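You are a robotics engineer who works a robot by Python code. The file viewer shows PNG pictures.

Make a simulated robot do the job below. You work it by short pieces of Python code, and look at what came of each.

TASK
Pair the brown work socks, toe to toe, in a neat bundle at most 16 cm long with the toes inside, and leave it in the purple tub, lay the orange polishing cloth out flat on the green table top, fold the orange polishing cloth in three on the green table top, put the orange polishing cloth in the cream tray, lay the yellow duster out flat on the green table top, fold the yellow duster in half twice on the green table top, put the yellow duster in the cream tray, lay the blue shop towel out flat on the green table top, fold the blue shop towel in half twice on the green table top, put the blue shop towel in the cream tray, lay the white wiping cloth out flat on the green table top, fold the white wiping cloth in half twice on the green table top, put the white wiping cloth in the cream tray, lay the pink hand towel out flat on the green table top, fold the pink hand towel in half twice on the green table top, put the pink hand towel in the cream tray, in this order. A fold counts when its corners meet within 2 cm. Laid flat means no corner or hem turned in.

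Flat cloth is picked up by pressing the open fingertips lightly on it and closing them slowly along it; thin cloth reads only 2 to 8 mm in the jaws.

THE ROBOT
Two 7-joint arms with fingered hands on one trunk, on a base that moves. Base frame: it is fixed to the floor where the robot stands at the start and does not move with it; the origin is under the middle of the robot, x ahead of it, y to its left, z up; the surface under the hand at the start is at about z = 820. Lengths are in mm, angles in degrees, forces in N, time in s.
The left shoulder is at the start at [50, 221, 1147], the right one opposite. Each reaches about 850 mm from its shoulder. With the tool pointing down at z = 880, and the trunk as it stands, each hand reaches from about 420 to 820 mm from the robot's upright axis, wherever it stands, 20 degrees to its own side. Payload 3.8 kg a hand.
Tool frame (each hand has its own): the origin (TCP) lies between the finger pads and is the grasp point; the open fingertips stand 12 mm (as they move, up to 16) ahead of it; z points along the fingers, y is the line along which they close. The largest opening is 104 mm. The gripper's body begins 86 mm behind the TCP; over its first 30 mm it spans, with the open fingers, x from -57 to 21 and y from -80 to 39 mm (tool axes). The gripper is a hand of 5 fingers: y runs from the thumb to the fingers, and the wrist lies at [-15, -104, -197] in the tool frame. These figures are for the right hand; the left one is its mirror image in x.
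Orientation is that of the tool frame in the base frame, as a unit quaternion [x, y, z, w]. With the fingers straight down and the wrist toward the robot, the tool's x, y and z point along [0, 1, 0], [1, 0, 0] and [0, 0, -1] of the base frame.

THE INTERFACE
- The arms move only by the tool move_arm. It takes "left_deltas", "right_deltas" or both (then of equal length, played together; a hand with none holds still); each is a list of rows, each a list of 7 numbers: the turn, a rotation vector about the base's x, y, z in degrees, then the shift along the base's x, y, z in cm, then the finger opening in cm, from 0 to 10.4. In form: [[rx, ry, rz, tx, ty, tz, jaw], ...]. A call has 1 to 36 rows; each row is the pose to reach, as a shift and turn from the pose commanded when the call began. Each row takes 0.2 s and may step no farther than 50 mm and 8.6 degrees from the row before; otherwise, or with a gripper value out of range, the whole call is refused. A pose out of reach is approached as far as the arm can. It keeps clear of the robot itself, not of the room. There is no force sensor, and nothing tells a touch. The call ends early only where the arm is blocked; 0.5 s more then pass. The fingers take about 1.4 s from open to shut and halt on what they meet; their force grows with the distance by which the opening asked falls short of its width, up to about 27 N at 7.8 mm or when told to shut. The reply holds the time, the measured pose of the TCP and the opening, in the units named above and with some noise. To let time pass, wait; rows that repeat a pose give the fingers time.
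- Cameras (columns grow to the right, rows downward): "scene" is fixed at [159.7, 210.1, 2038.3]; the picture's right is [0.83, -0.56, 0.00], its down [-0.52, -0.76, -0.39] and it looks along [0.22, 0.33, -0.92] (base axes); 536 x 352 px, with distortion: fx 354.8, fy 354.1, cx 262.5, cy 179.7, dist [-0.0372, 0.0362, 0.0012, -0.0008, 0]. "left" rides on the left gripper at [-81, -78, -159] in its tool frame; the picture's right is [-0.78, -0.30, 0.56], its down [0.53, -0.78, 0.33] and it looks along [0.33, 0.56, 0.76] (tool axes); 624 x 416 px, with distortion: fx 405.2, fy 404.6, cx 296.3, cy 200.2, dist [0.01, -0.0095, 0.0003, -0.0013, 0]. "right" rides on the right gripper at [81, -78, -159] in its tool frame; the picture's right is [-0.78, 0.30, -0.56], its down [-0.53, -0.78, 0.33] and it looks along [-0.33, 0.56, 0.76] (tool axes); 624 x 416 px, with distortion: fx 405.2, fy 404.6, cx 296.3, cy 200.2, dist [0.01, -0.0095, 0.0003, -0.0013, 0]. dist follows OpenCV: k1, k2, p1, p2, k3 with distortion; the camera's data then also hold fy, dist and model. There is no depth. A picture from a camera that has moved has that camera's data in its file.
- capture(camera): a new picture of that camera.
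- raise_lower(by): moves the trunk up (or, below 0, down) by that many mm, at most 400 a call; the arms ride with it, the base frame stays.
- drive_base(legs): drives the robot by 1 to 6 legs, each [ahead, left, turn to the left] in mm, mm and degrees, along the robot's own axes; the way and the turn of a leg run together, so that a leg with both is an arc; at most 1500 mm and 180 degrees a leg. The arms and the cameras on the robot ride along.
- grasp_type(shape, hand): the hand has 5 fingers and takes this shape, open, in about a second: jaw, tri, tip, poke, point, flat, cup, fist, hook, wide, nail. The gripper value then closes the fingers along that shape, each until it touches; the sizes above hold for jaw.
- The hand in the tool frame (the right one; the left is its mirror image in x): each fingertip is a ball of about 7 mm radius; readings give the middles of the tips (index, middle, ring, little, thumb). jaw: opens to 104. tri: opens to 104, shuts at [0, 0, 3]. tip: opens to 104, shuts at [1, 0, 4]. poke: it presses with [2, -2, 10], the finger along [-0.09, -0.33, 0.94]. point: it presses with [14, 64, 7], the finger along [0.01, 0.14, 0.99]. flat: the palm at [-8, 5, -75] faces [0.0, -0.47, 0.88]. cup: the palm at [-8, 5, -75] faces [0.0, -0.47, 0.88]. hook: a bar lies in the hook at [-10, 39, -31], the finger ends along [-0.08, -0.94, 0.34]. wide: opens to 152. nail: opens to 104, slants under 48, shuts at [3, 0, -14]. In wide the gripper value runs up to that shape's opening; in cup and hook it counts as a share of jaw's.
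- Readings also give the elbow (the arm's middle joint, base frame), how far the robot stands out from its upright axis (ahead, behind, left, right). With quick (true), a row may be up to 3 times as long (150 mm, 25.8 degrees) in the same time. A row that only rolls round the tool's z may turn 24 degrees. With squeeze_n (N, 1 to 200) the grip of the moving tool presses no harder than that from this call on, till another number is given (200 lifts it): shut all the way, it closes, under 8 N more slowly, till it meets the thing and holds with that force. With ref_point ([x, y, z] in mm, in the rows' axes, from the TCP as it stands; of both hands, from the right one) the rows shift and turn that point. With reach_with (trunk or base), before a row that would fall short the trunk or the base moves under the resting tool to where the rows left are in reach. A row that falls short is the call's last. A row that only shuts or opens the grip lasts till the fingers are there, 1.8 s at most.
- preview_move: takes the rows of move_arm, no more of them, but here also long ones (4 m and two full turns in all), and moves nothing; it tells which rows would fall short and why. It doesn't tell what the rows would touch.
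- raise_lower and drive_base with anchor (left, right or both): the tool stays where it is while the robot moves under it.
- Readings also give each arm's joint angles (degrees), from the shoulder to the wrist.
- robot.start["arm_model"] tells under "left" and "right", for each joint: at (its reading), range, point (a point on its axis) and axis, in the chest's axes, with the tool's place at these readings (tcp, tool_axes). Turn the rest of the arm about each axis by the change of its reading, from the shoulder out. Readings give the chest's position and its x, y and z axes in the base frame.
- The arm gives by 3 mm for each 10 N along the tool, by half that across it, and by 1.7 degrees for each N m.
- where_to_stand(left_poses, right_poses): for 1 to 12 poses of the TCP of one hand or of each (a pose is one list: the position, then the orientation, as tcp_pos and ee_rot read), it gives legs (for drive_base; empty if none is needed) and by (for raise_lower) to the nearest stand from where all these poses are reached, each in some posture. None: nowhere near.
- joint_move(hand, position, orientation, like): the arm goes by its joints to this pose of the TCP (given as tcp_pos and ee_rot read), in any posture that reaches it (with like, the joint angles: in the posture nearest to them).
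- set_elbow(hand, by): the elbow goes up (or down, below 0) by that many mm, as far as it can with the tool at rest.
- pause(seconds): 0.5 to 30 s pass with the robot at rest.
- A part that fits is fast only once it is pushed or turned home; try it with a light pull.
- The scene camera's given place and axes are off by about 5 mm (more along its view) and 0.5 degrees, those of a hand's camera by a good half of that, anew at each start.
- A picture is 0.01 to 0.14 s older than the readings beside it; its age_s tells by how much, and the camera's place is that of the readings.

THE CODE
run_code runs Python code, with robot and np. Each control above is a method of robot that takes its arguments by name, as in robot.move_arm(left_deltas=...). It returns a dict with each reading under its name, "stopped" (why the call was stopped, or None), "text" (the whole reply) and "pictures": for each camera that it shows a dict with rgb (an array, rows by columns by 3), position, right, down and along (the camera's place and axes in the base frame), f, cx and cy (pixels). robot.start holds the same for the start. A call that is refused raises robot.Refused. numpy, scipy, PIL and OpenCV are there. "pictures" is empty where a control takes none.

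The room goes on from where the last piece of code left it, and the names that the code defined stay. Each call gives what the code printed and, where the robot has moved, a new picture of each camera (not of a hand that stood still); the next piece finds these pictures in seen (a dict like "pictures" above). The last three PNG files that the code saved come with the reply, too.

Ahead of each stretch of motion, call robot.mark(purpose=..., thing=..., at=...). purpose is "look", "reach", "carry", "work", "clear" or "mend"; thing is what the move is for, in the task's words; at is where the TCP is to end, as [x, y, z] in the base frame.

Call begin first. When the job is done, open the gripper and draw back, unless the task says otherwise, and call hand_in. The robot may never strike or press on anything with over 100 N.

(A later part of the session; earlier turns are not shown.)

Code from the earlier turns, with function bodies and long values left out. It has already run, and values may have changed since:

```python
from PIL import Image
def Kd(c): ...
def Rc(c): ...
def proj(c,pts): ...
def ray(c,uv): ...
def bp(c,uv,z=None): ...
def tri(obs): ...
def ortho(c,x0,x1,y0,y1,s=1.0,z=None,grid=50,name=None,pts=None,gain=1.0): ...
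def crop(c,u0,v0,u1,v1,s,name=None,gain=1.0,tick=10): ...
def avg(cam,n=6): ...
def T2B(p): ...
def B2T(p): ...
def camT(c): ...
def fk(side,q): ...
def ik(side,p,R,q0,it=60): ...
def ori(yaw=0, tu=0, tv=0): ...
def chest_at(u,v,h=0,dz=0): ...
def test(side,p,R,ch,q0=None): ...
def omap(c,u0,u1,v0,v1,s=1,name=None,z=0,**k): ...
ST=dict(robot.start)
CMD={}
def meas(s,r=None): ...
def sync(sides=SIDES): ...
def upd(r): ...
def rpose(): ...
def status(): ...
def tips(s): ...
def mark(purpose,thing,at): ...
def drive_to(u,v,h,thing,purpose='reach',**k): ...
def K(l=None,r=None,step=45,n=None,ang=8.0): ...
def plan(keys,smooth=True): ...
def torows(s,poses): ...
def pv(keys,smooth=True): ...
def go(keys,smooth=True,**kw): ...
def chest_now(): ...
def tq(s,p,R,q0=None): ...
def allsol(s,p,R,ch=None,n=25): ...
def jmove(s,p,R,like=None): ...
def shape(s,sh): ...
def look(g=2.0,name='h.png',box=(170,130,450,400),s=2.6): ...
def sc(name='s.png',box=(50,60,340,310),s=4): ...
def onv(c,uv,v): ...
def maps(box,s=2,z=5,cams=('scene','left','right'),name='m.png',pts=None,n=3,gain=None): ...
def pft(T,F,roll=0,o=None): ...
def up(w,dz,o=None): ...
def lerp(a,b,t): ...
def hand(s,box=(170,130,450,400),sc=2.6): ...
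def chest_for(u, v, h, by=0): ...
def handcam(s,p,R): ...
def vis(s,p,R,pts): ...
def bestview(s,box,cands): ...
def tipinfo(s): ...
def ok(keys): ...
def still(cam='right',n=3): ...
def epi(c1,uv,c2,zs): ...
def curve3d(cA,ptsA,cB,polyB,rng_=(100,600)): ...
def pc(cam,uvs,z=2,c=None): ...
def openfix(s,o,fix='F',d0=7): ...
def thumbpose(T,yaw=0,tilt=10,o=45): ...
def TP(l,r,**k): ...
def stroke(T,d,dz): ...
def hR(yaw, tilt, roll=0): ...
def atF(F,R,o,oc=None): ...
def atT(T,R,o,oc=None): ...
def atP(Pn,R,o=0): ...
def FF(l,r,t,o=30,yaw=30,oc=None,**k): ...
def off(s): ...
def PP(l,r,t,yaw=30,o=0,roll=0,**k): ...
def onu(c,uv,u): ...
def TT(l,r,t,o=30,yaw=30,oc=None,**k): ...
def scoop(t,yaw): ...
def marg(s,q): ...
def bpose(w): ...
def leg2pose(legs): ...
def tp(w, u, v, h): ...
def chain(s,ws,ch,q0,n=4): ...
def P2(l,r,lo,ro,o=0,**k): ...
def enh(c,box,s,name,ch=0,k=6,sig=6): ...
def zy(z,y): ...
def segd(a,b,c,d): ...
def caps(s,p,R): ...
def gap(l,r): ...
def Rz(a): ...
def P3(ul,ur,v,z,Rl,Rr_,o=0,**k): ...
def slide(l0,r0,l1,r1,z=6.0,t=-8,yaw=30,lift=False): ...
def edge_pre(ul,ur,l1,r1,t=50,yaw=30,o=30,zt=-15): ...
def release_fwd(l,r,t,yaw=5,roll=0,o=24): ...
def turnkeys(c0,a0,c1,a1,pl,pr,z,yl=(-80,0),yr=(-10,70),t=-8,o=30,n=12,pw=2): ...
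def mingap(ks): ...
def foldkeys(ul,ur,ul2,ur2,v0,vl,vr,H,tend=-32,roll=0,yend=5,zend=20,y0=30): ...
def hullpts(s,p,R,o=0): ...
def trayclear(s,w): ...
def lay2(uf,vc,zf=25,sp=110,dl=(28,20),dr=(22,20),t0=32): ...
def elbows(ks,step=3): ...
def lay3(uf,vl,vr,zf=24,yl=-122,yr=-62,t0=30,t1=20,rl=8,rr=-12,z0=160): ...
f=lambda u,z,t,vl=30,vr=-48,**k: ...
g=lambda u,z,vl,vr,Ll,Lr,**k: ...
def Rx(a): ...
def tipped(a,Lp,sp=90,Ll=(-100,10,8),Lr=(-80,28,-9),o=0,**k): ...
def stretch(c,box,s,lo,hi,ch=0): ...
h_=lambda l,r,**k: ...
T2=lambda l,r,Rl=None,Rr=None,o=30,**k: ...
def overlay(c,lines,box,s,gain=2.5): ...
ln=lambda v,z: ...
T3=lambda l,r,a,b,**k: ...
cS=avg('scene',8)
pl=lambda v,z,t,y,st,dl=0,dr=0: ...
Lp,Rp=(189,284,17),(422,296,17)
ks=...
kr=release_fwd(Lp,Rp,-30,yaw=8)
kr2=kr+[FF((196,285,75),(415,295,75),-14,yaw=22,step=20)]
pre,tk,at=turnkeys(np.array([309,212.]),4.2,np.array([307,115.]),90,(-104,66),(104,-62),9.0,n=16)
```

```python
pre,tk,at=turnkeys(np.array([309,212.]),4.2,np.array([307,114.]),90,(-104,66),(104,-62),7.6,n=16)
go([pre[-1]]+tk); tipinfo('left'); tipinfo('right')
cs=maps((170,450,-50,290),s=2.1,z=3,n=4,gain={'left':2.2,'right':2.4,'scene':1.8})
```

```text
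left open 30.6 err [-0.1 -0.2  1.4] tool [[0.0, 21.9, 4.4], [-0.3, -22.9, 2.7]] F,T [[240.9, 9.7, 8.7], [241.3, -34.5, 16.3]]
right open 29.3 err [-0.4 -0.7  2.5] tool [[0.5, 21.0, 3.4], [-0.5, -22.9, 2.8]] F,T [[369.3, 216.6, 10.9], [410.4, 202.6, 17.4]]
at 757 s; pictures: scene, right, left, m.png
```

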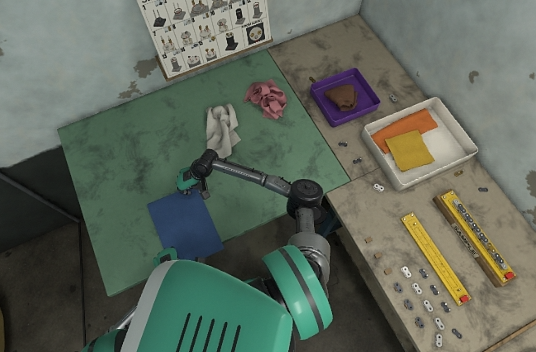

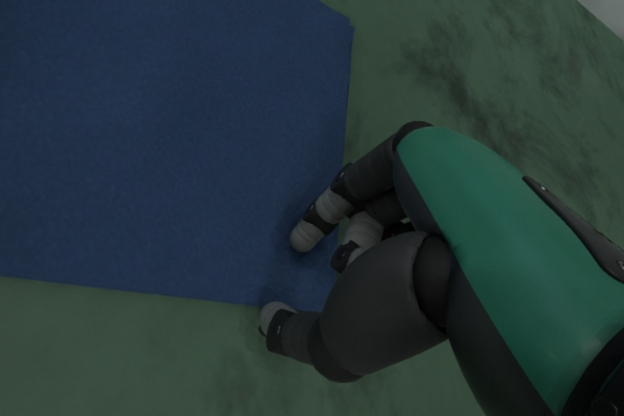

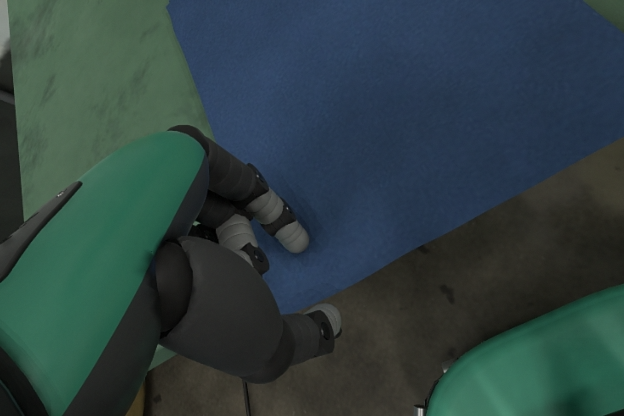

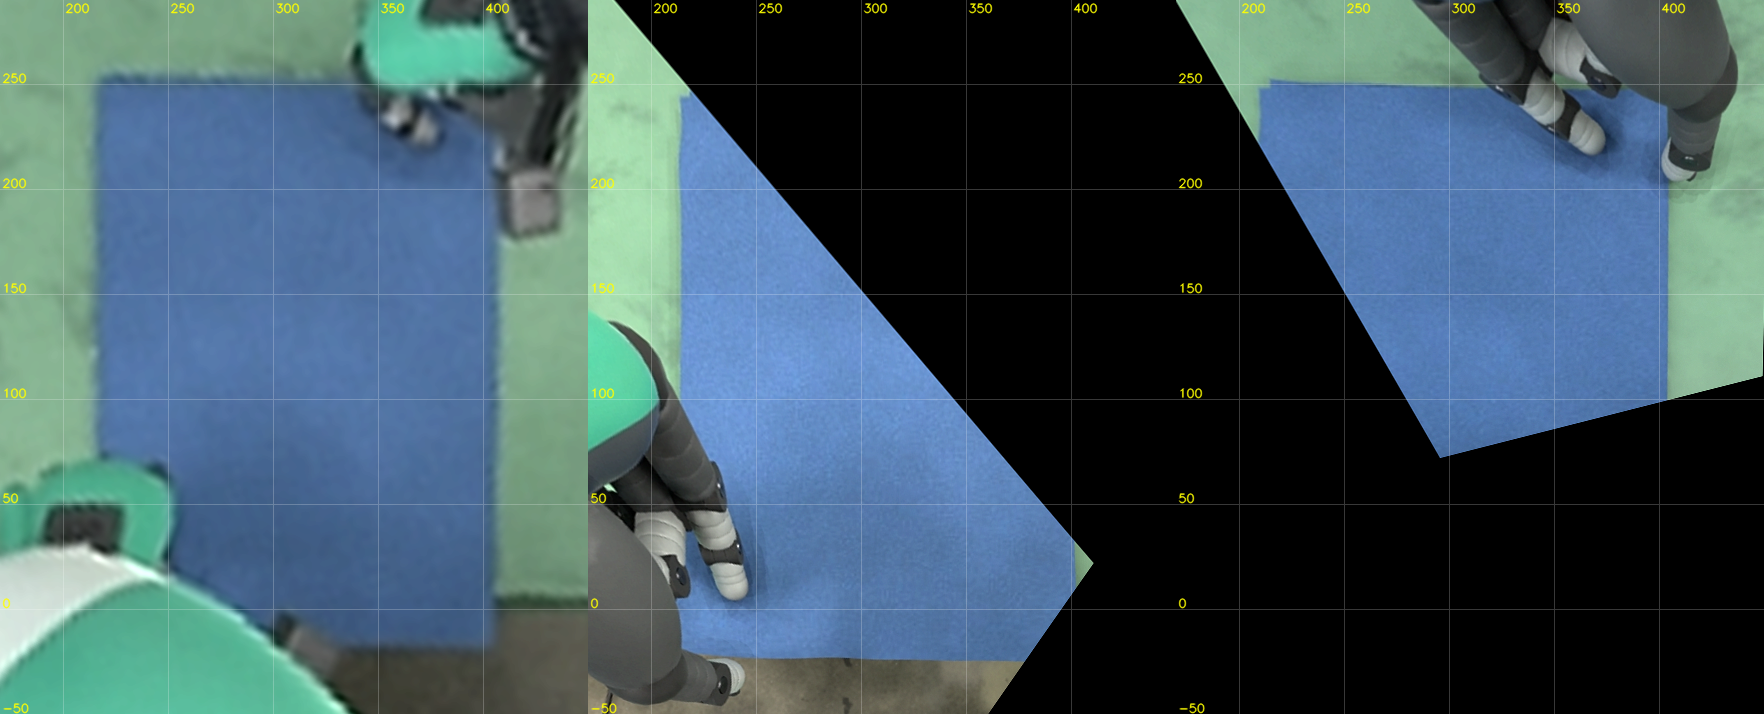

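```python
ul,ur=233,384
l1=tips('left')[0]; r1=tips('right')[0]
ks=[K(l=up(CMD['left'],16),r=up(CMD['right'],18),n=2),
    K(l=atF((232,-2,30),hR(-22,14),36),r=atF((392,110,60),hR(52,6),36),step=38),
    FF((ul-4,-10,30),(ur+4,-10,32),36,o=40,yaw=35,step=34),
    TT((ul-15,-38,-24),(ur+15,-38,-24),50,o=42,yaw=35,n=3),
    TT((ul-5,-13,-24),(ur+5,-13,-24),50,o=42,yaw=35,n=3)]
print(mingap(ks),elbows(ks)); assert ok(ks)
mark('reach','blue shop towel',(ur,-5,4)); go(ks); look(g=2.6,box=(150,130,470,400)); tipinfo('left'); tipinfo('right')
```

```text
((118, 'thumb', 'thumb'), 16) {'left': [182, 204, 258, 280, 260, 245, 242], 'right': [266, 268, 295, 285, 261, 248, 246]}
left open 39.2 err [ 0.4 -1.2  1.2] tool [[0.1, 28.3, 3.3], [-0.3, -29.8, 2.8]] F,T [[249.2, 15.8, 20.1], [227.9, -15.4, -24.1]]
right open 40.3 err [ 1.1  1.5 -0.6] tool [[-0.1, 27.2, 4.4], [-0.4, -28.7, 3.4]] F,T [[369.2, 18.6, 16.7], [390.4, -11.3, -25.5]]
at 761 s; pictures: scene, right, left, h.png
```

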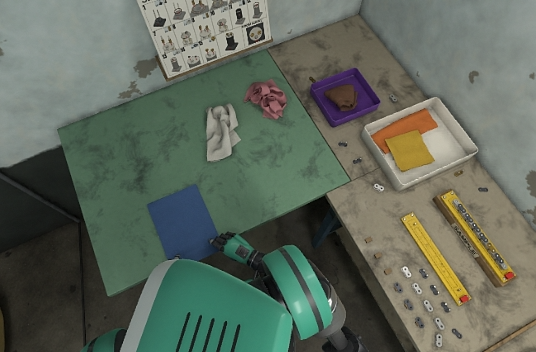

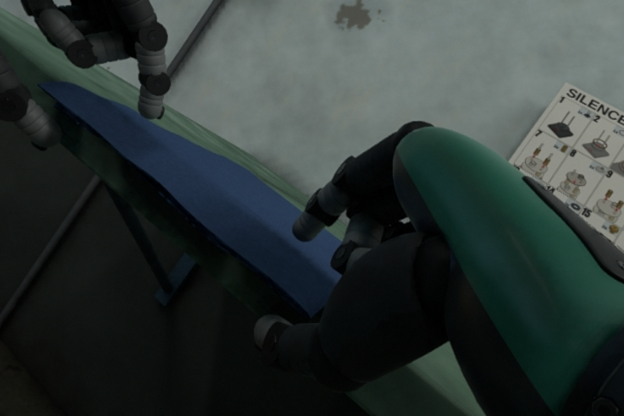

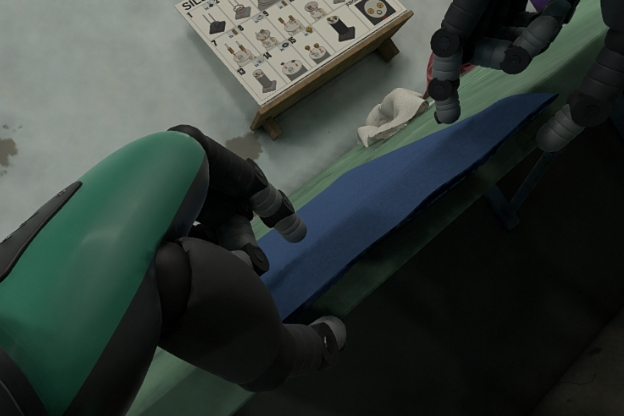

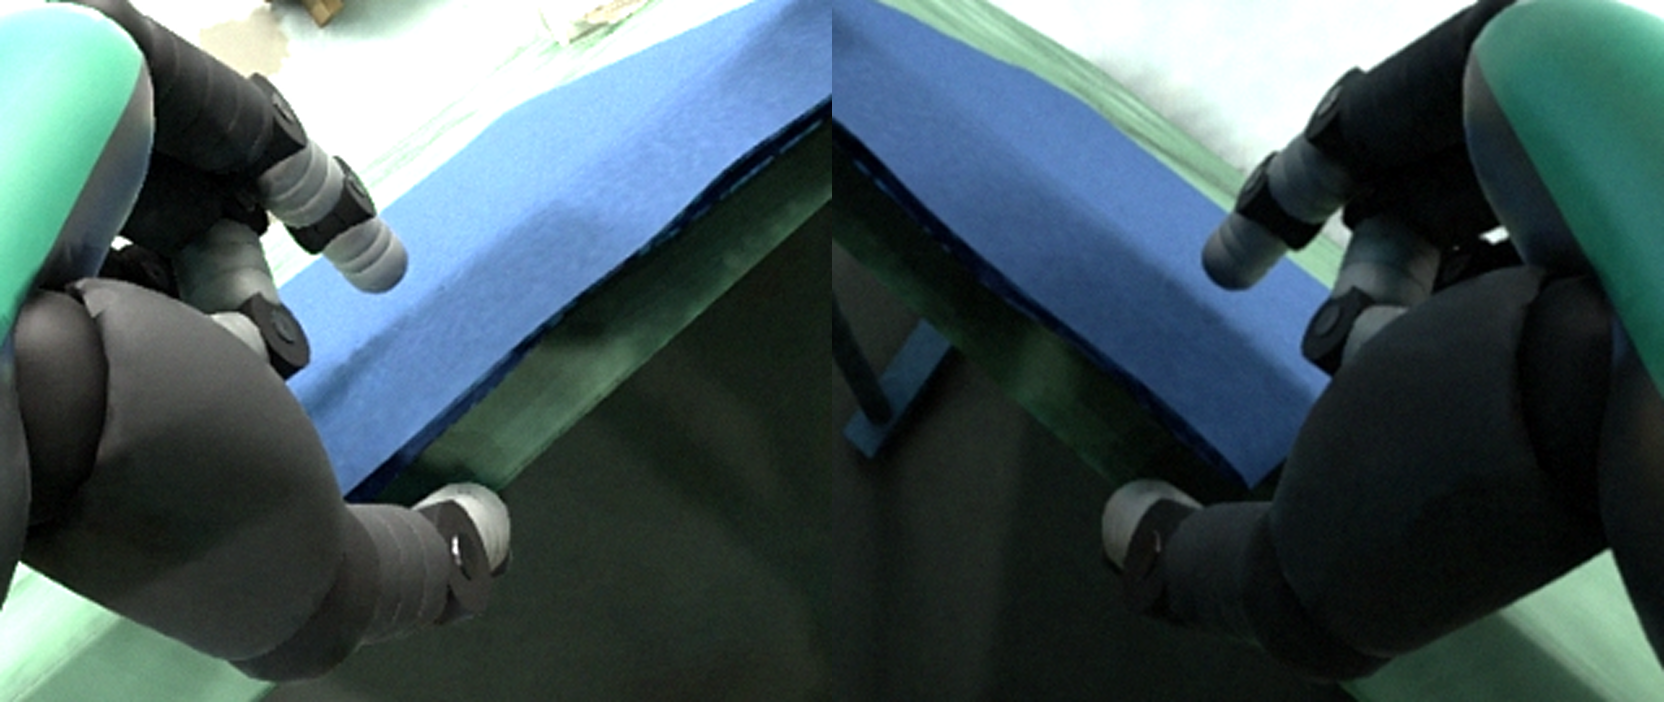

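```python
go([PP((ul,-5,4),(ur,-5,4),50,yaw=35,o=28,n=2)]); go([PP((ul,-5,4),(ur,-5,4),50,yaw=35,o=0,n=1)],squeeze_n=8); tipinfo('left'); tipinfo('right')
a=np.hstack([hand('left'),hand('right')]); Image.fromarray(a).save('h.png')
fk=foldkeys(ul,ur,ul-1,ur+1,-5,226,226,100,tend=-34,roll=17,yend=11,zend=20,y0=35)
print(mingap(fk),elbows(fk),ok(fk))
```

```text
left open 0.0 err [ 0.5 -1.5  0.5] tool [[-1.0, 8.0, 4.7], [-1.3, -8.8, 4.4]] F,T [[237.9, -2.0, 9.8], [231.8, -11.2, -2.9]]
right open 0.0 err [ 0.8  0.2 -0.2] tool [[0.7, 7.2, 5.4], [0.4, -9.2, 5.0]] F,T [[380.7, -0.1, 8.1], [387.1, -8.9, -4.3]]
Traceback (most recent call last):
  File "code181", line 7, in elbows
    r=tq(s,w[0],w[1],q); q=r[0]; zs.append(int(r[3][2]))
  File "code7", line 3, in tq
    def tq(s,p,R,q0=None): return test(s,p,R,chest_now(),ST[s+'_joint angles'] if q0 is None else q0)
                                  ~~~~^^^^^^^^^^^^^^^^^^^^^^^^^^^^^^^^^^^^^^^^^^^^^^^^^^^^^^^^^^^^^^^
  File "code4", line 43, in test
    q,e,a,pts=ik(side,cR.T@(np.array(p,float)-cp),cR.T@R,QD[side] if q0 is None else q0)
              ~~^^^^^^^^^^^^^^^^^^^^^^^^^^^^^^^^^^^^^^^^^^^^^^^^^^^^^^^^^^^^^^^^^^^^^^^^
  File "code4", line 22, in ik
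    pp,RR,pts,axs=fk(side,q)
                  ~~^^^^^^^^
TypeError: 'list' object is not callable
at 764 s; pictures: scene, right, left, h.png
```

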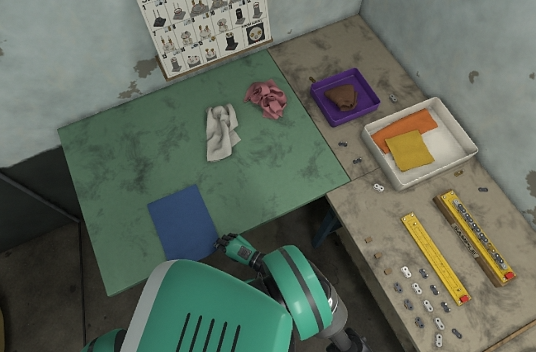

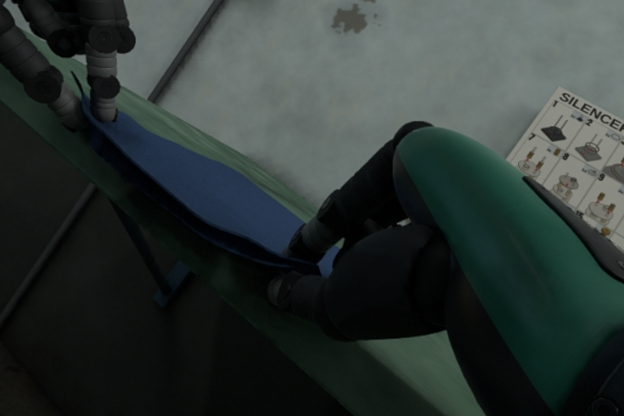

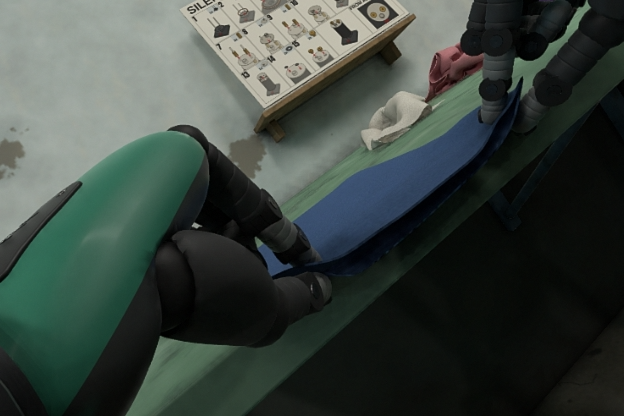

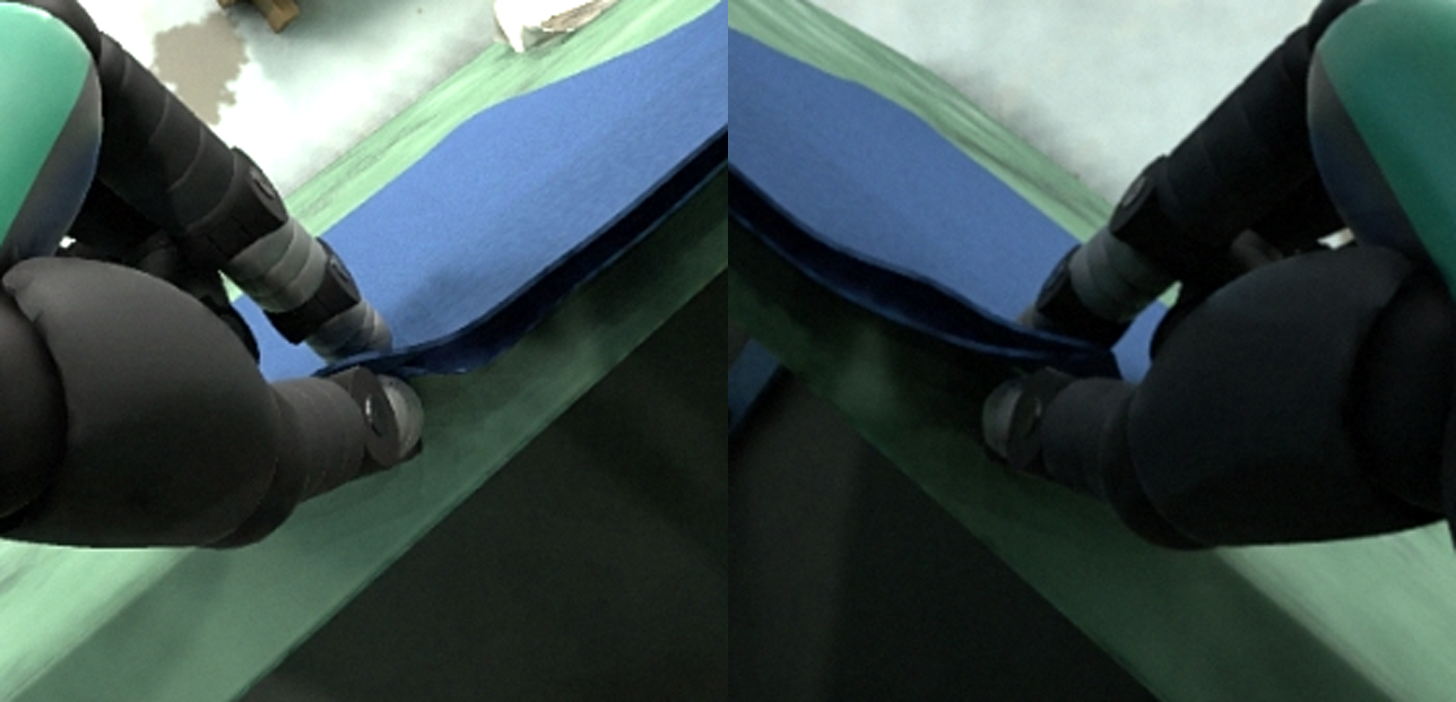

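```python
import linecache, ast
FK2=fk
src=''.join(linecache.getlines('code4'))
for n in ast.parse(src).body:
    if isinstance(n,ast.FunctionDef) and n.name=='fk':
        s_=ast.get_source_segment(src,n); print(s_); exec(s_,globals())
print(tq('left',*CMD['left'][:2]),ST['left_joint angles'])
print(mingap(FK2),elbows(FK2),ok(FK2))
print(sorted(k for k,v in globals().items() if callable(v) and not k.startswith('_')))
```

```text
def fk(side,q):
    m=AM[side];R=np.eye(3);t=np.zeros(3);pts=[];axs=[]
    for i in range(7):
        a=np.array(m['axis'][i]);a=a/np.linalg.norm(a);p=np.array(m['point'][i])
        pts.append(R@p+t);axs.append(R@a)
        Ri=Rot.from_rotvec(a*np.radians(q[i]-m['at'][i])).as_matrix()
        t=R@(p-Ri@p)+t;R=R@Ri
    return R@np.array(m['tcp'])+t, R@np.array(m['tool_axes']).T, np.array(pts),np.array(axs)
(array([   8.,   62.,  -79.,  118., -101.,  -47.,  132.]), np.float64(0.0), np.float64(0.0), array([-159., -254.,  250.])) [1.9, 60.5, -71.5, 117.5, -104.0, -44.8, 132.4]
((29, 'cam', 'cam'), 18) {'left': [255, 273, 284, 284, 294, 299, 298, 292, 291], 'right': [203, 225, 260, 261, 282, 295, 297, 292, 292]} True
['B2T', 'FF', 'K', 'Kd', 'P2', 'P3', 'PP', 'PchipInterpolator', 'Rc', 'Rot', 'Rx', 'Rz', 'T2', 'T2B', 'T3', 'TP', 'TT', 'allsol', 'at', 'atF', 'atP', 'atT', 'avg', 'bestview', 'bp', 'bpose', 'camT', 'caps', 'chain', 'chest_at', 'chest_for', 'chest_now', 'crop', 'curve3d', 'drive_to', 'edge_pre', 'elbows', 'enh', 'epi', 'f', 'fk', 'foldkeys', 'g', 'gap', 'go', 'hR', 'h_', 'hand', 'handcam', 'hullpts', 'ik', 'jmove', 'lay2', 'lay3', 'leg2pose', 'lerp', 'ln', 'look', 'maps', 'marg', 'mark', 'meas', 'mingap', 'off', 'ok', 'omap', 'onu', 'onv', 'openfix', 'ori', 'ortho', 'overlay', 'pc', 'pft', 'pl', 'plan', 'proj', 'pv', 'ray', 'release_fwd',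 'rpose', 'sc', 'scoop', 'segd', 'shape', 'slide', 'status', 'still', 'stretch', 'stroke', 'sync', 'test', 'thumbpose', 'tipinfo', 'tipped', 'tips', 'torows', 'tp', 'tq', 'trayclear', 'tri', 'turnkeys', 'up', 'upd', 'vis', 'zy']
at 764 s; pictures: scene
```

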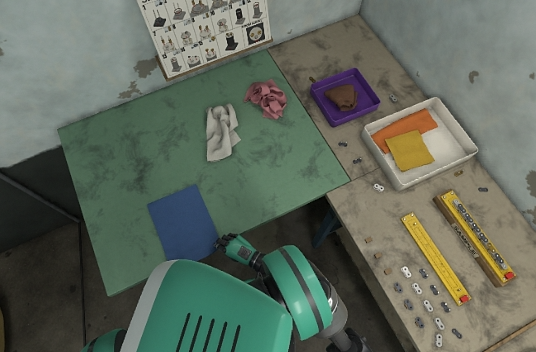

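```python
mark('work','blue shop towel',(ur,226,20)); go(FK2[:5]); cs=maps((180,440,80,280),s=2.4,z=3,n=4,gain={'left':2.2,'right':2.4,'scene':1.8}); look(g=2.2,box=(150,100,480,416)); tipinfo('left'); tipinfo('right')
```

```text
left open 0.0 err [-0.7  2.1 -2.8] tool [[-2.3, 5.7, 5.0], [-0.8, -5.2, 3.0]] F,T [[235.1, 169.9, 75.9], [231.4, 161.3, 82.0]]
right open 0.0 err [-0.3  1.2 -1. ] tool [[1.0, 7.3, 4.6], [-1.0, -9.5, 3.6]] F,T [[382.1, 170.7, 77.0], [387.0, 156.5, 84.7]]
at 768 s; pictures: scene, right, left, m.png, h.png
```

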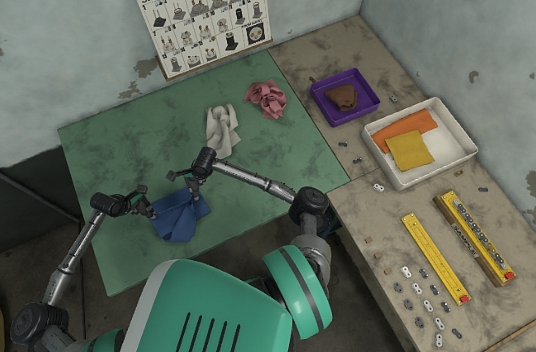

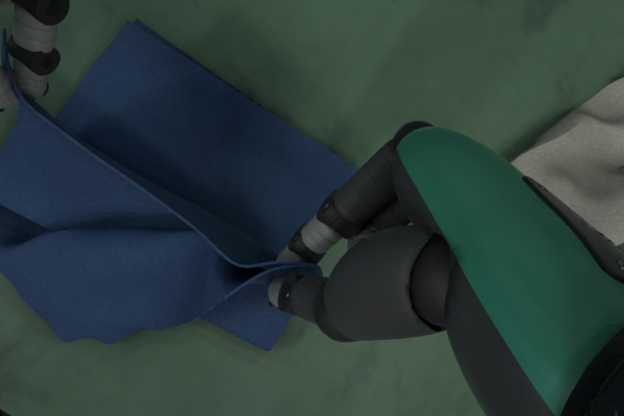

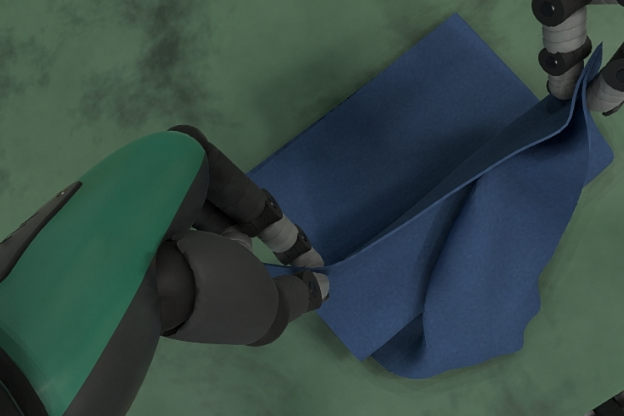

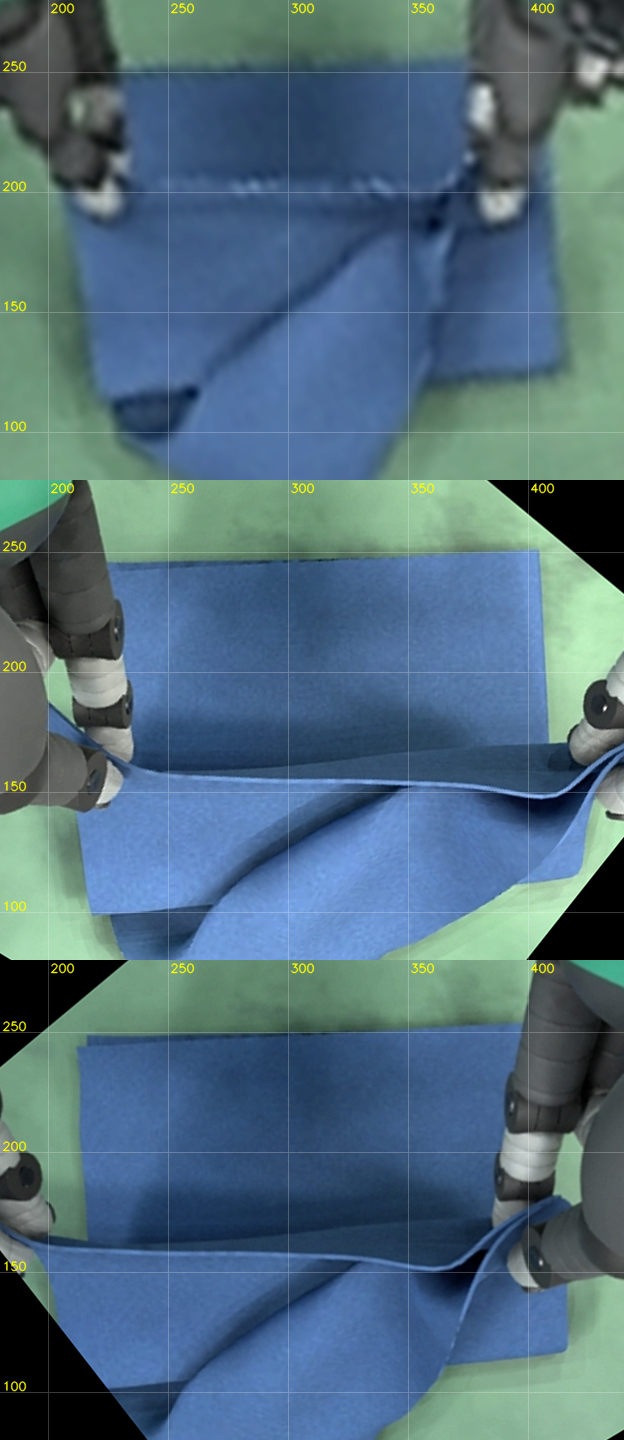

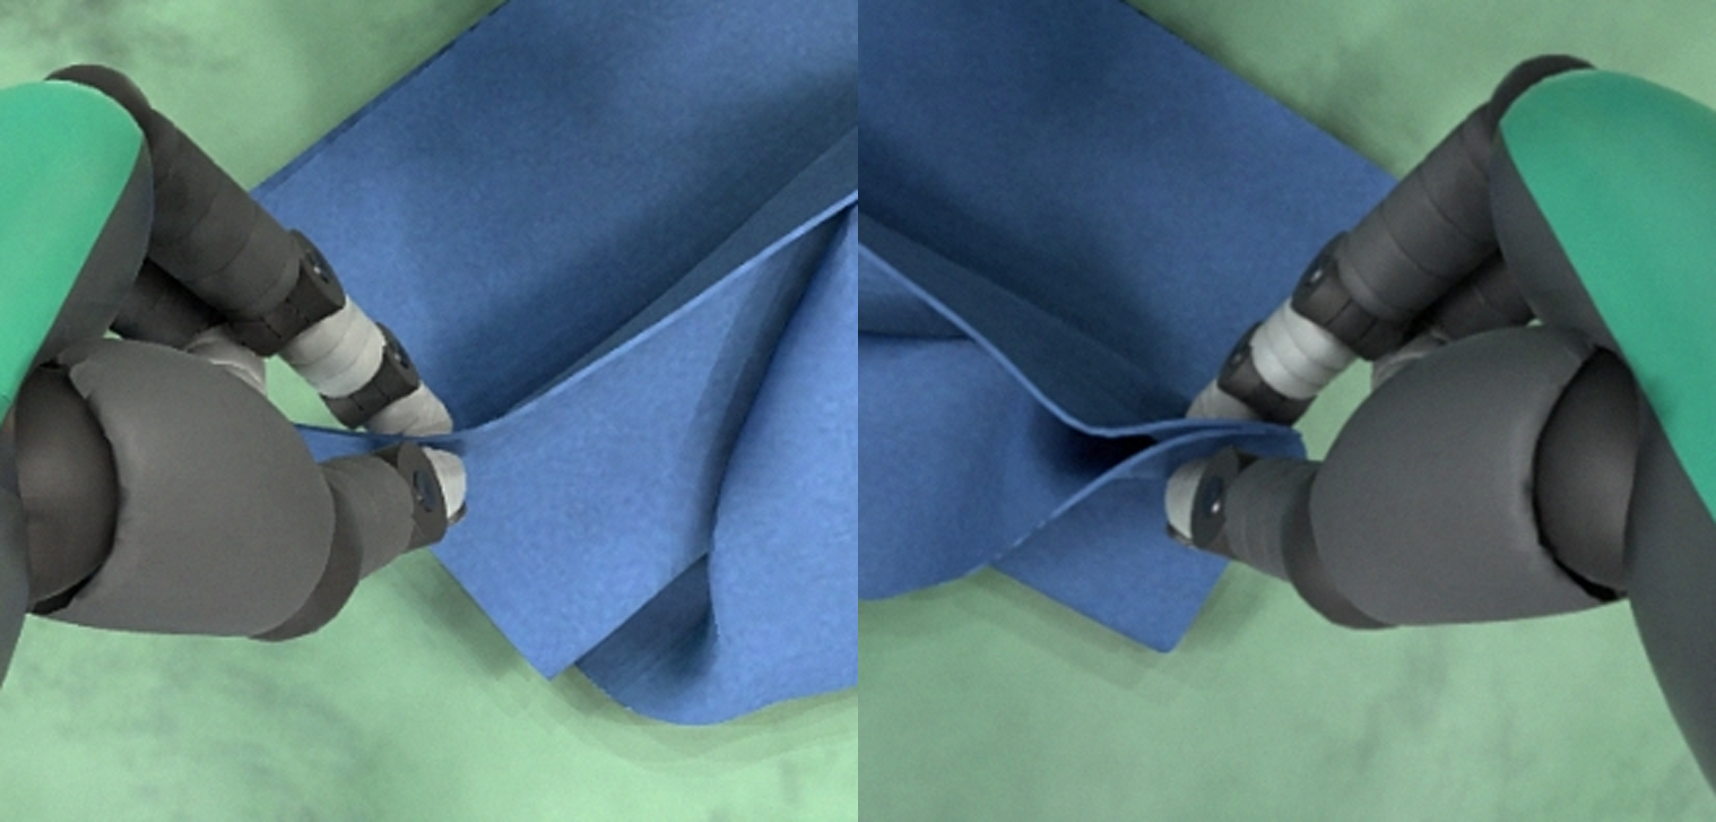

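```python
cs=maps((180,440,20,220),s=2.4,z=3,n=6,gain={'left':2.4,'right':2.6,'scene':2.0})
a=crop(cs['left'],300,160,624,416,2.8,gain=3,tick=20); b=crop(cs['right'],0,160,330,416,2.8,gain=3.3,tick=20); Image.fromarray(np.hstack([a,b])).save('h.png')
```

```text
at 768 s; pictures: m.png, h.png
```

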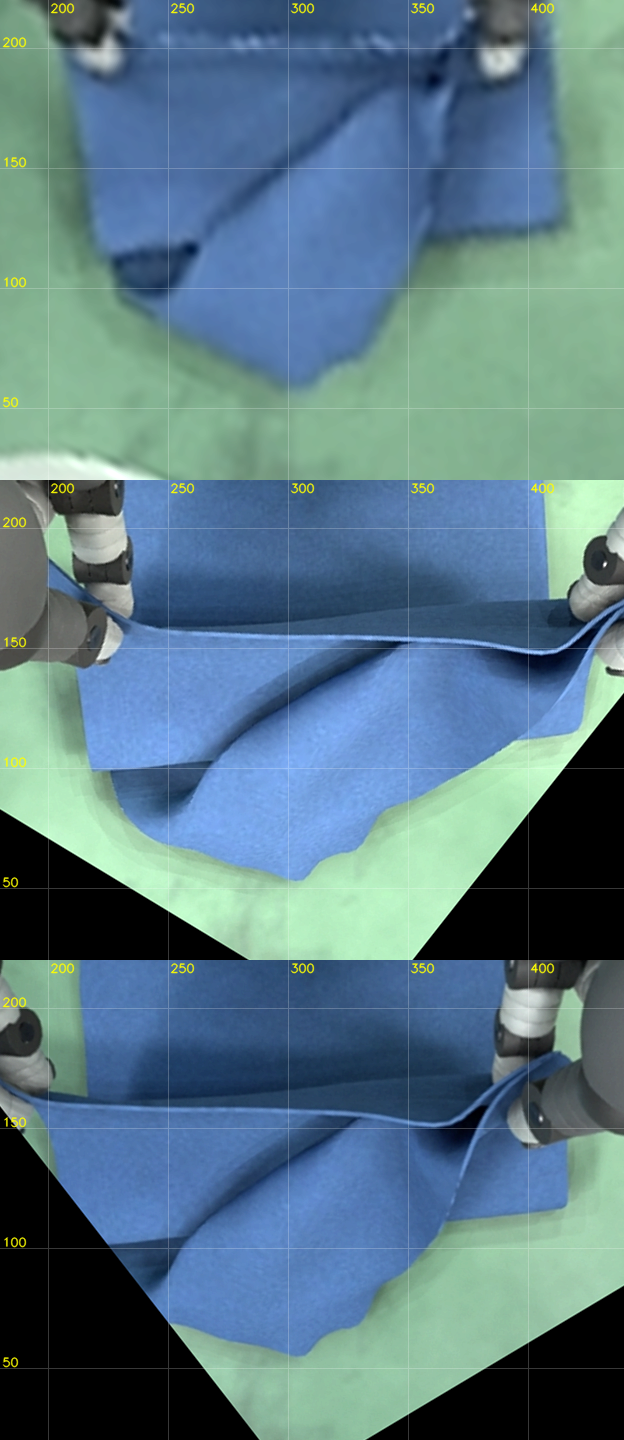

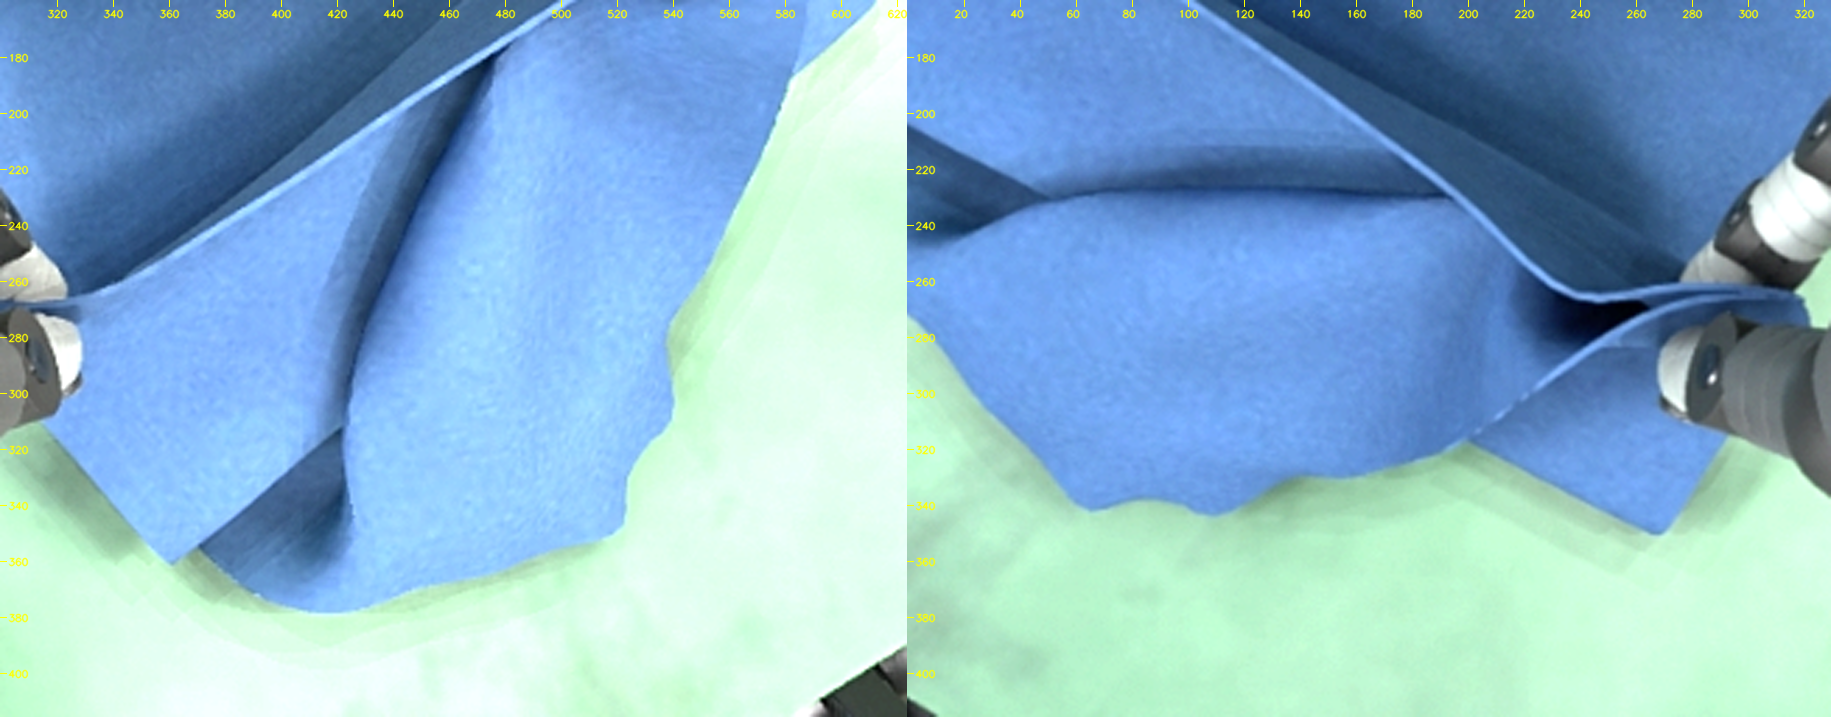

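```python
pl2=lambda v,z,t,y,ro,st:PP((ul,v,z),(ur,v,z),t,yaw=y,roll=ro,step=st)
ks=[pl2(115,100,-8,17,17,26),pl2(60,82,14,25,10,26),pl2(15,45,36,32,4,22),pl2(-25,18,48,35,0,18),pl2(-88,8,50,35,0,18)]
ks+=[PP((ul,-88,4),(ur,-88,4),48,yaw=35,o=30,n=3),PP((ul-22,-122,4),(ur+22,-122,4),44,yaw=36,o=34,step=16),PP((ul-25,-100,60),(ur+25,-100,60),18,yaw=42,o=34,step=22)]
print(mingap(ks),elbows(ks)); assert ok(ks)
mark('mend','blue shop towel',(ur,-88,8)); go(ks); look(g=2.6,box=(0,0,624,416),s=1.45); cS=avg('scene',6); omap(cS,160,460,-60,260,2.4,'m.png',z=2,gain=1.9)
```

```text
((51, 'cam', 'cam'), 0) {'left': [301, 300, 293, 271, 259, 261, 260, 279, 324, 377], 'right': [278, 286, 287, 269, 262, 265, 264, 283, 330, 385]}
['left hand would fall short: row 26, 27 (row 26: joint 4 at its end (1 is at the shoulder); short by 7.0 mm and 2.0 degrees; the last pose is in reach with the trunk moved', 'right hand would fall short: row 26, 27 (row 26: joint 4 at its end (1 is at the shoulder); short by 7.0 mm and 2.0 degrees; the last pose is in reach with the trunk move']
Traceback (most recent call last):
  File "code273", line 4, in <module>
    print(mingap(ks),elbows(ks)); assert ok(ks)
                                         ~~^^^^
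AssertionError
at 768 s; pictures: scene
```

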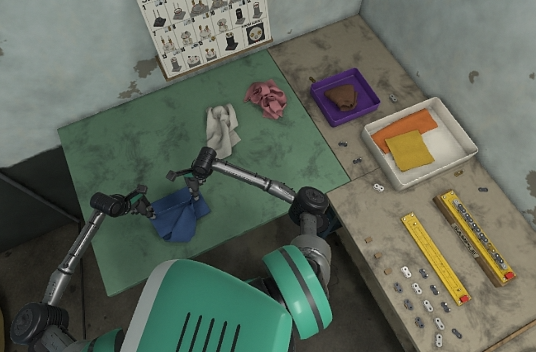

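```python
ks=ks[:-1]
assert ok(ks)
mark('mend','blue shop towel',(ur,-88,8)); go(ks); look(g=2.8,box=(0,0,624,416),s=1.45); cS=avg('scene',6); omap(cS,160,460,-60,260,2.4,'m.png',z=2,gain=1.9)
```

```text
at 776 s; pictures: scene, right, left, h.png, m.png
```

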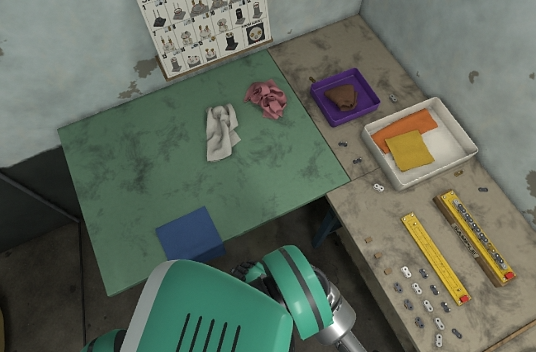

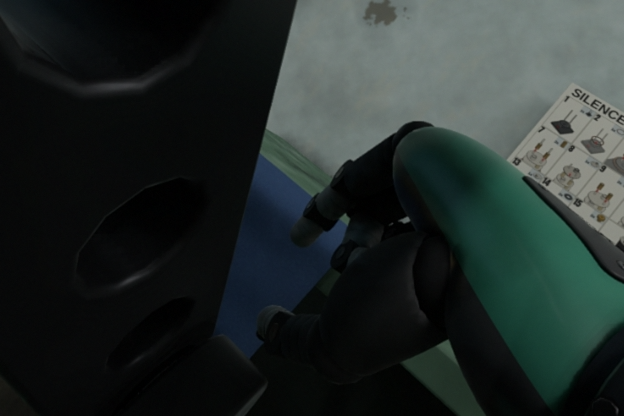

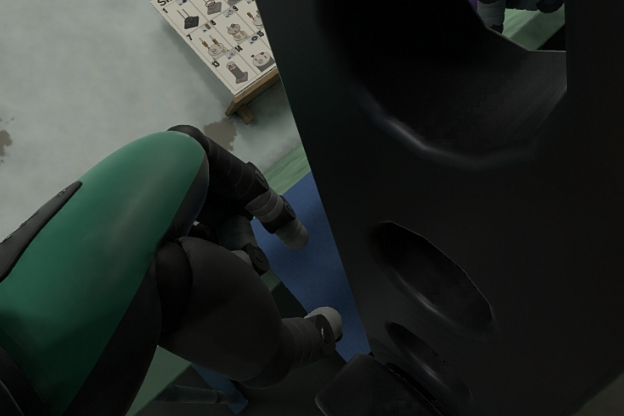

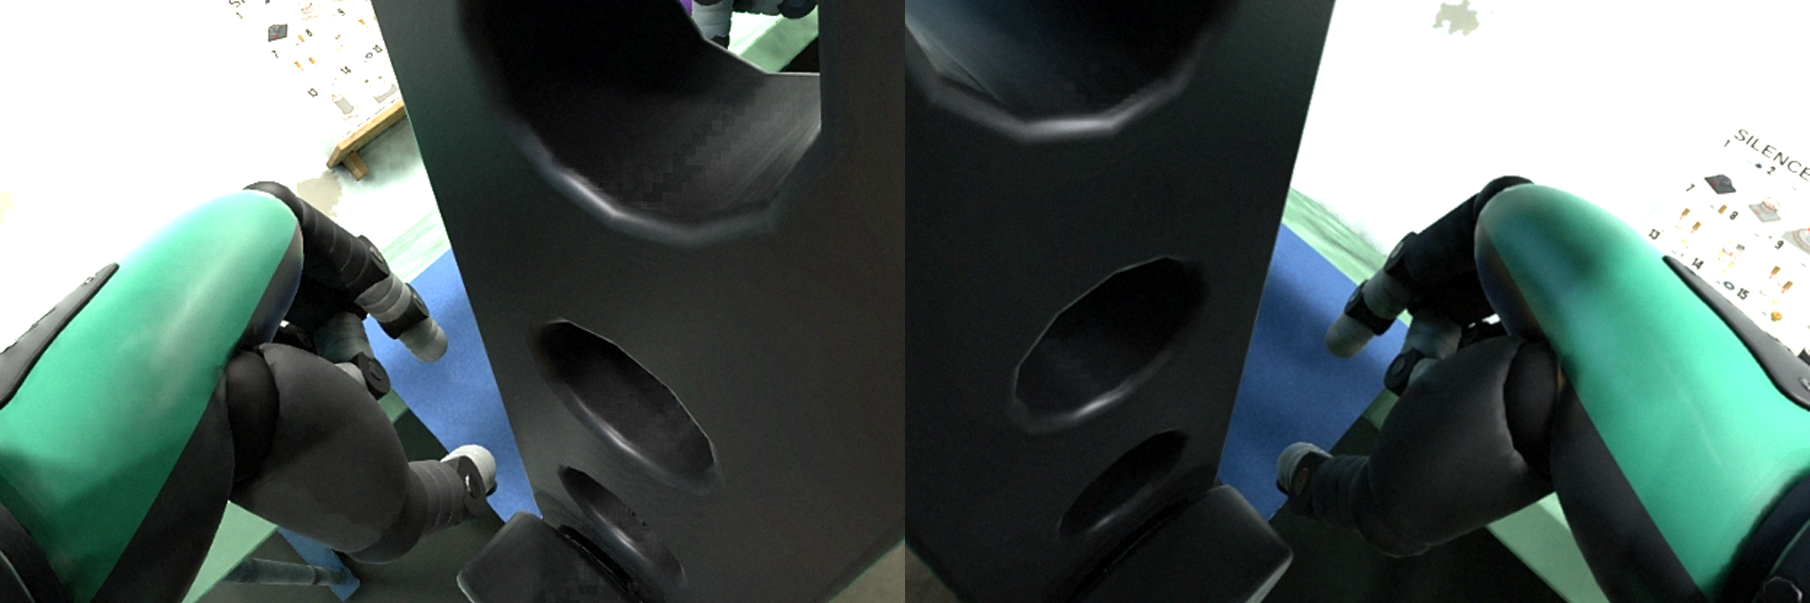

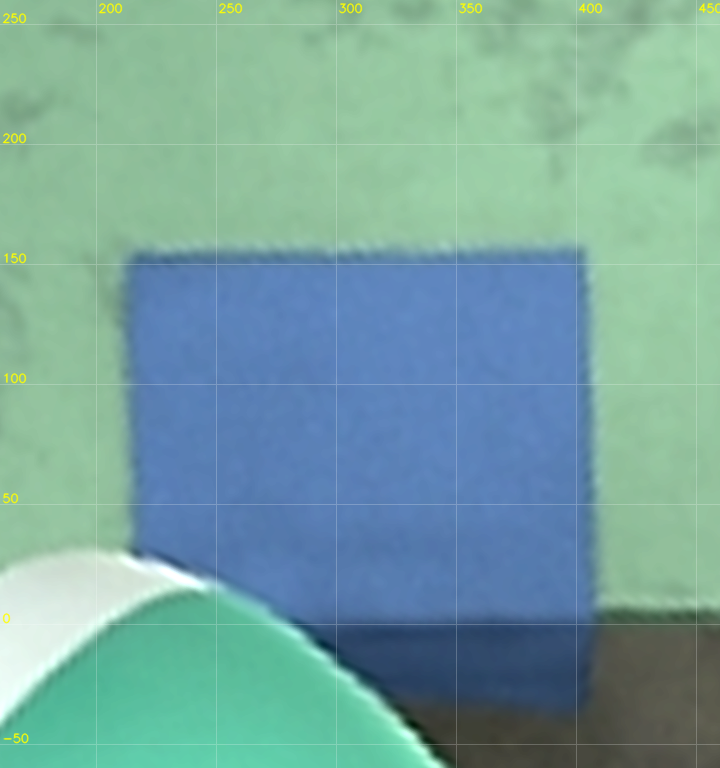

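```python
ks=[PP((ul-18,-60,36),(ur+18,-60,36),36,yaw=38,o=30,step=30),FF((228,45,62),(390,45,62),10,yaw=36,step=36),FF((236,126,24),(382,126,24),-8,yaw=34,step=30)]
ks2=slide((236,126),(382,126),(236,212),(380,212),z=7.8,yaw=34)
print(mingap(ks+ks2),elbows(ks+ks2)); assert ok(ks+ks2)
mark('mend','blue shop towel',(380,212,8)); go(ks+ks2); tipinfo('left'); tipinfo('right'); cs=maps((180,440,-50,270),s=2.2,z=3,n=4,gain={'left':2.2,'right':2.4,'scene':1.8})
```

```text
((46, 'cam', 'cam'), 20) {'left': [297, 315, 289, 254, 249, 250, 251, 252, 252], 'right': [286, 281, 262, 229, 232, 238, 242, 246, 249]}
left open 32.4 err [-0.2 -0.5  0.5] tool [[-0.4, 23.5, 4.4], [0.2, -22.6, 3.6]] F,T [[236.9, 212.5, 7.9], [211.0, 175.0, 14.7]]
right open 29.7 err [ 0.9 -0.7  2.1] tool [[-0.1, 22.8, 4.5], [0.6, -23.1, 3.8]] F,T [[380.6, 212.0, 9.4], [405.3, 173.9, 16.2]]
at 781 s; pictures: scene, right, left, m.png
```

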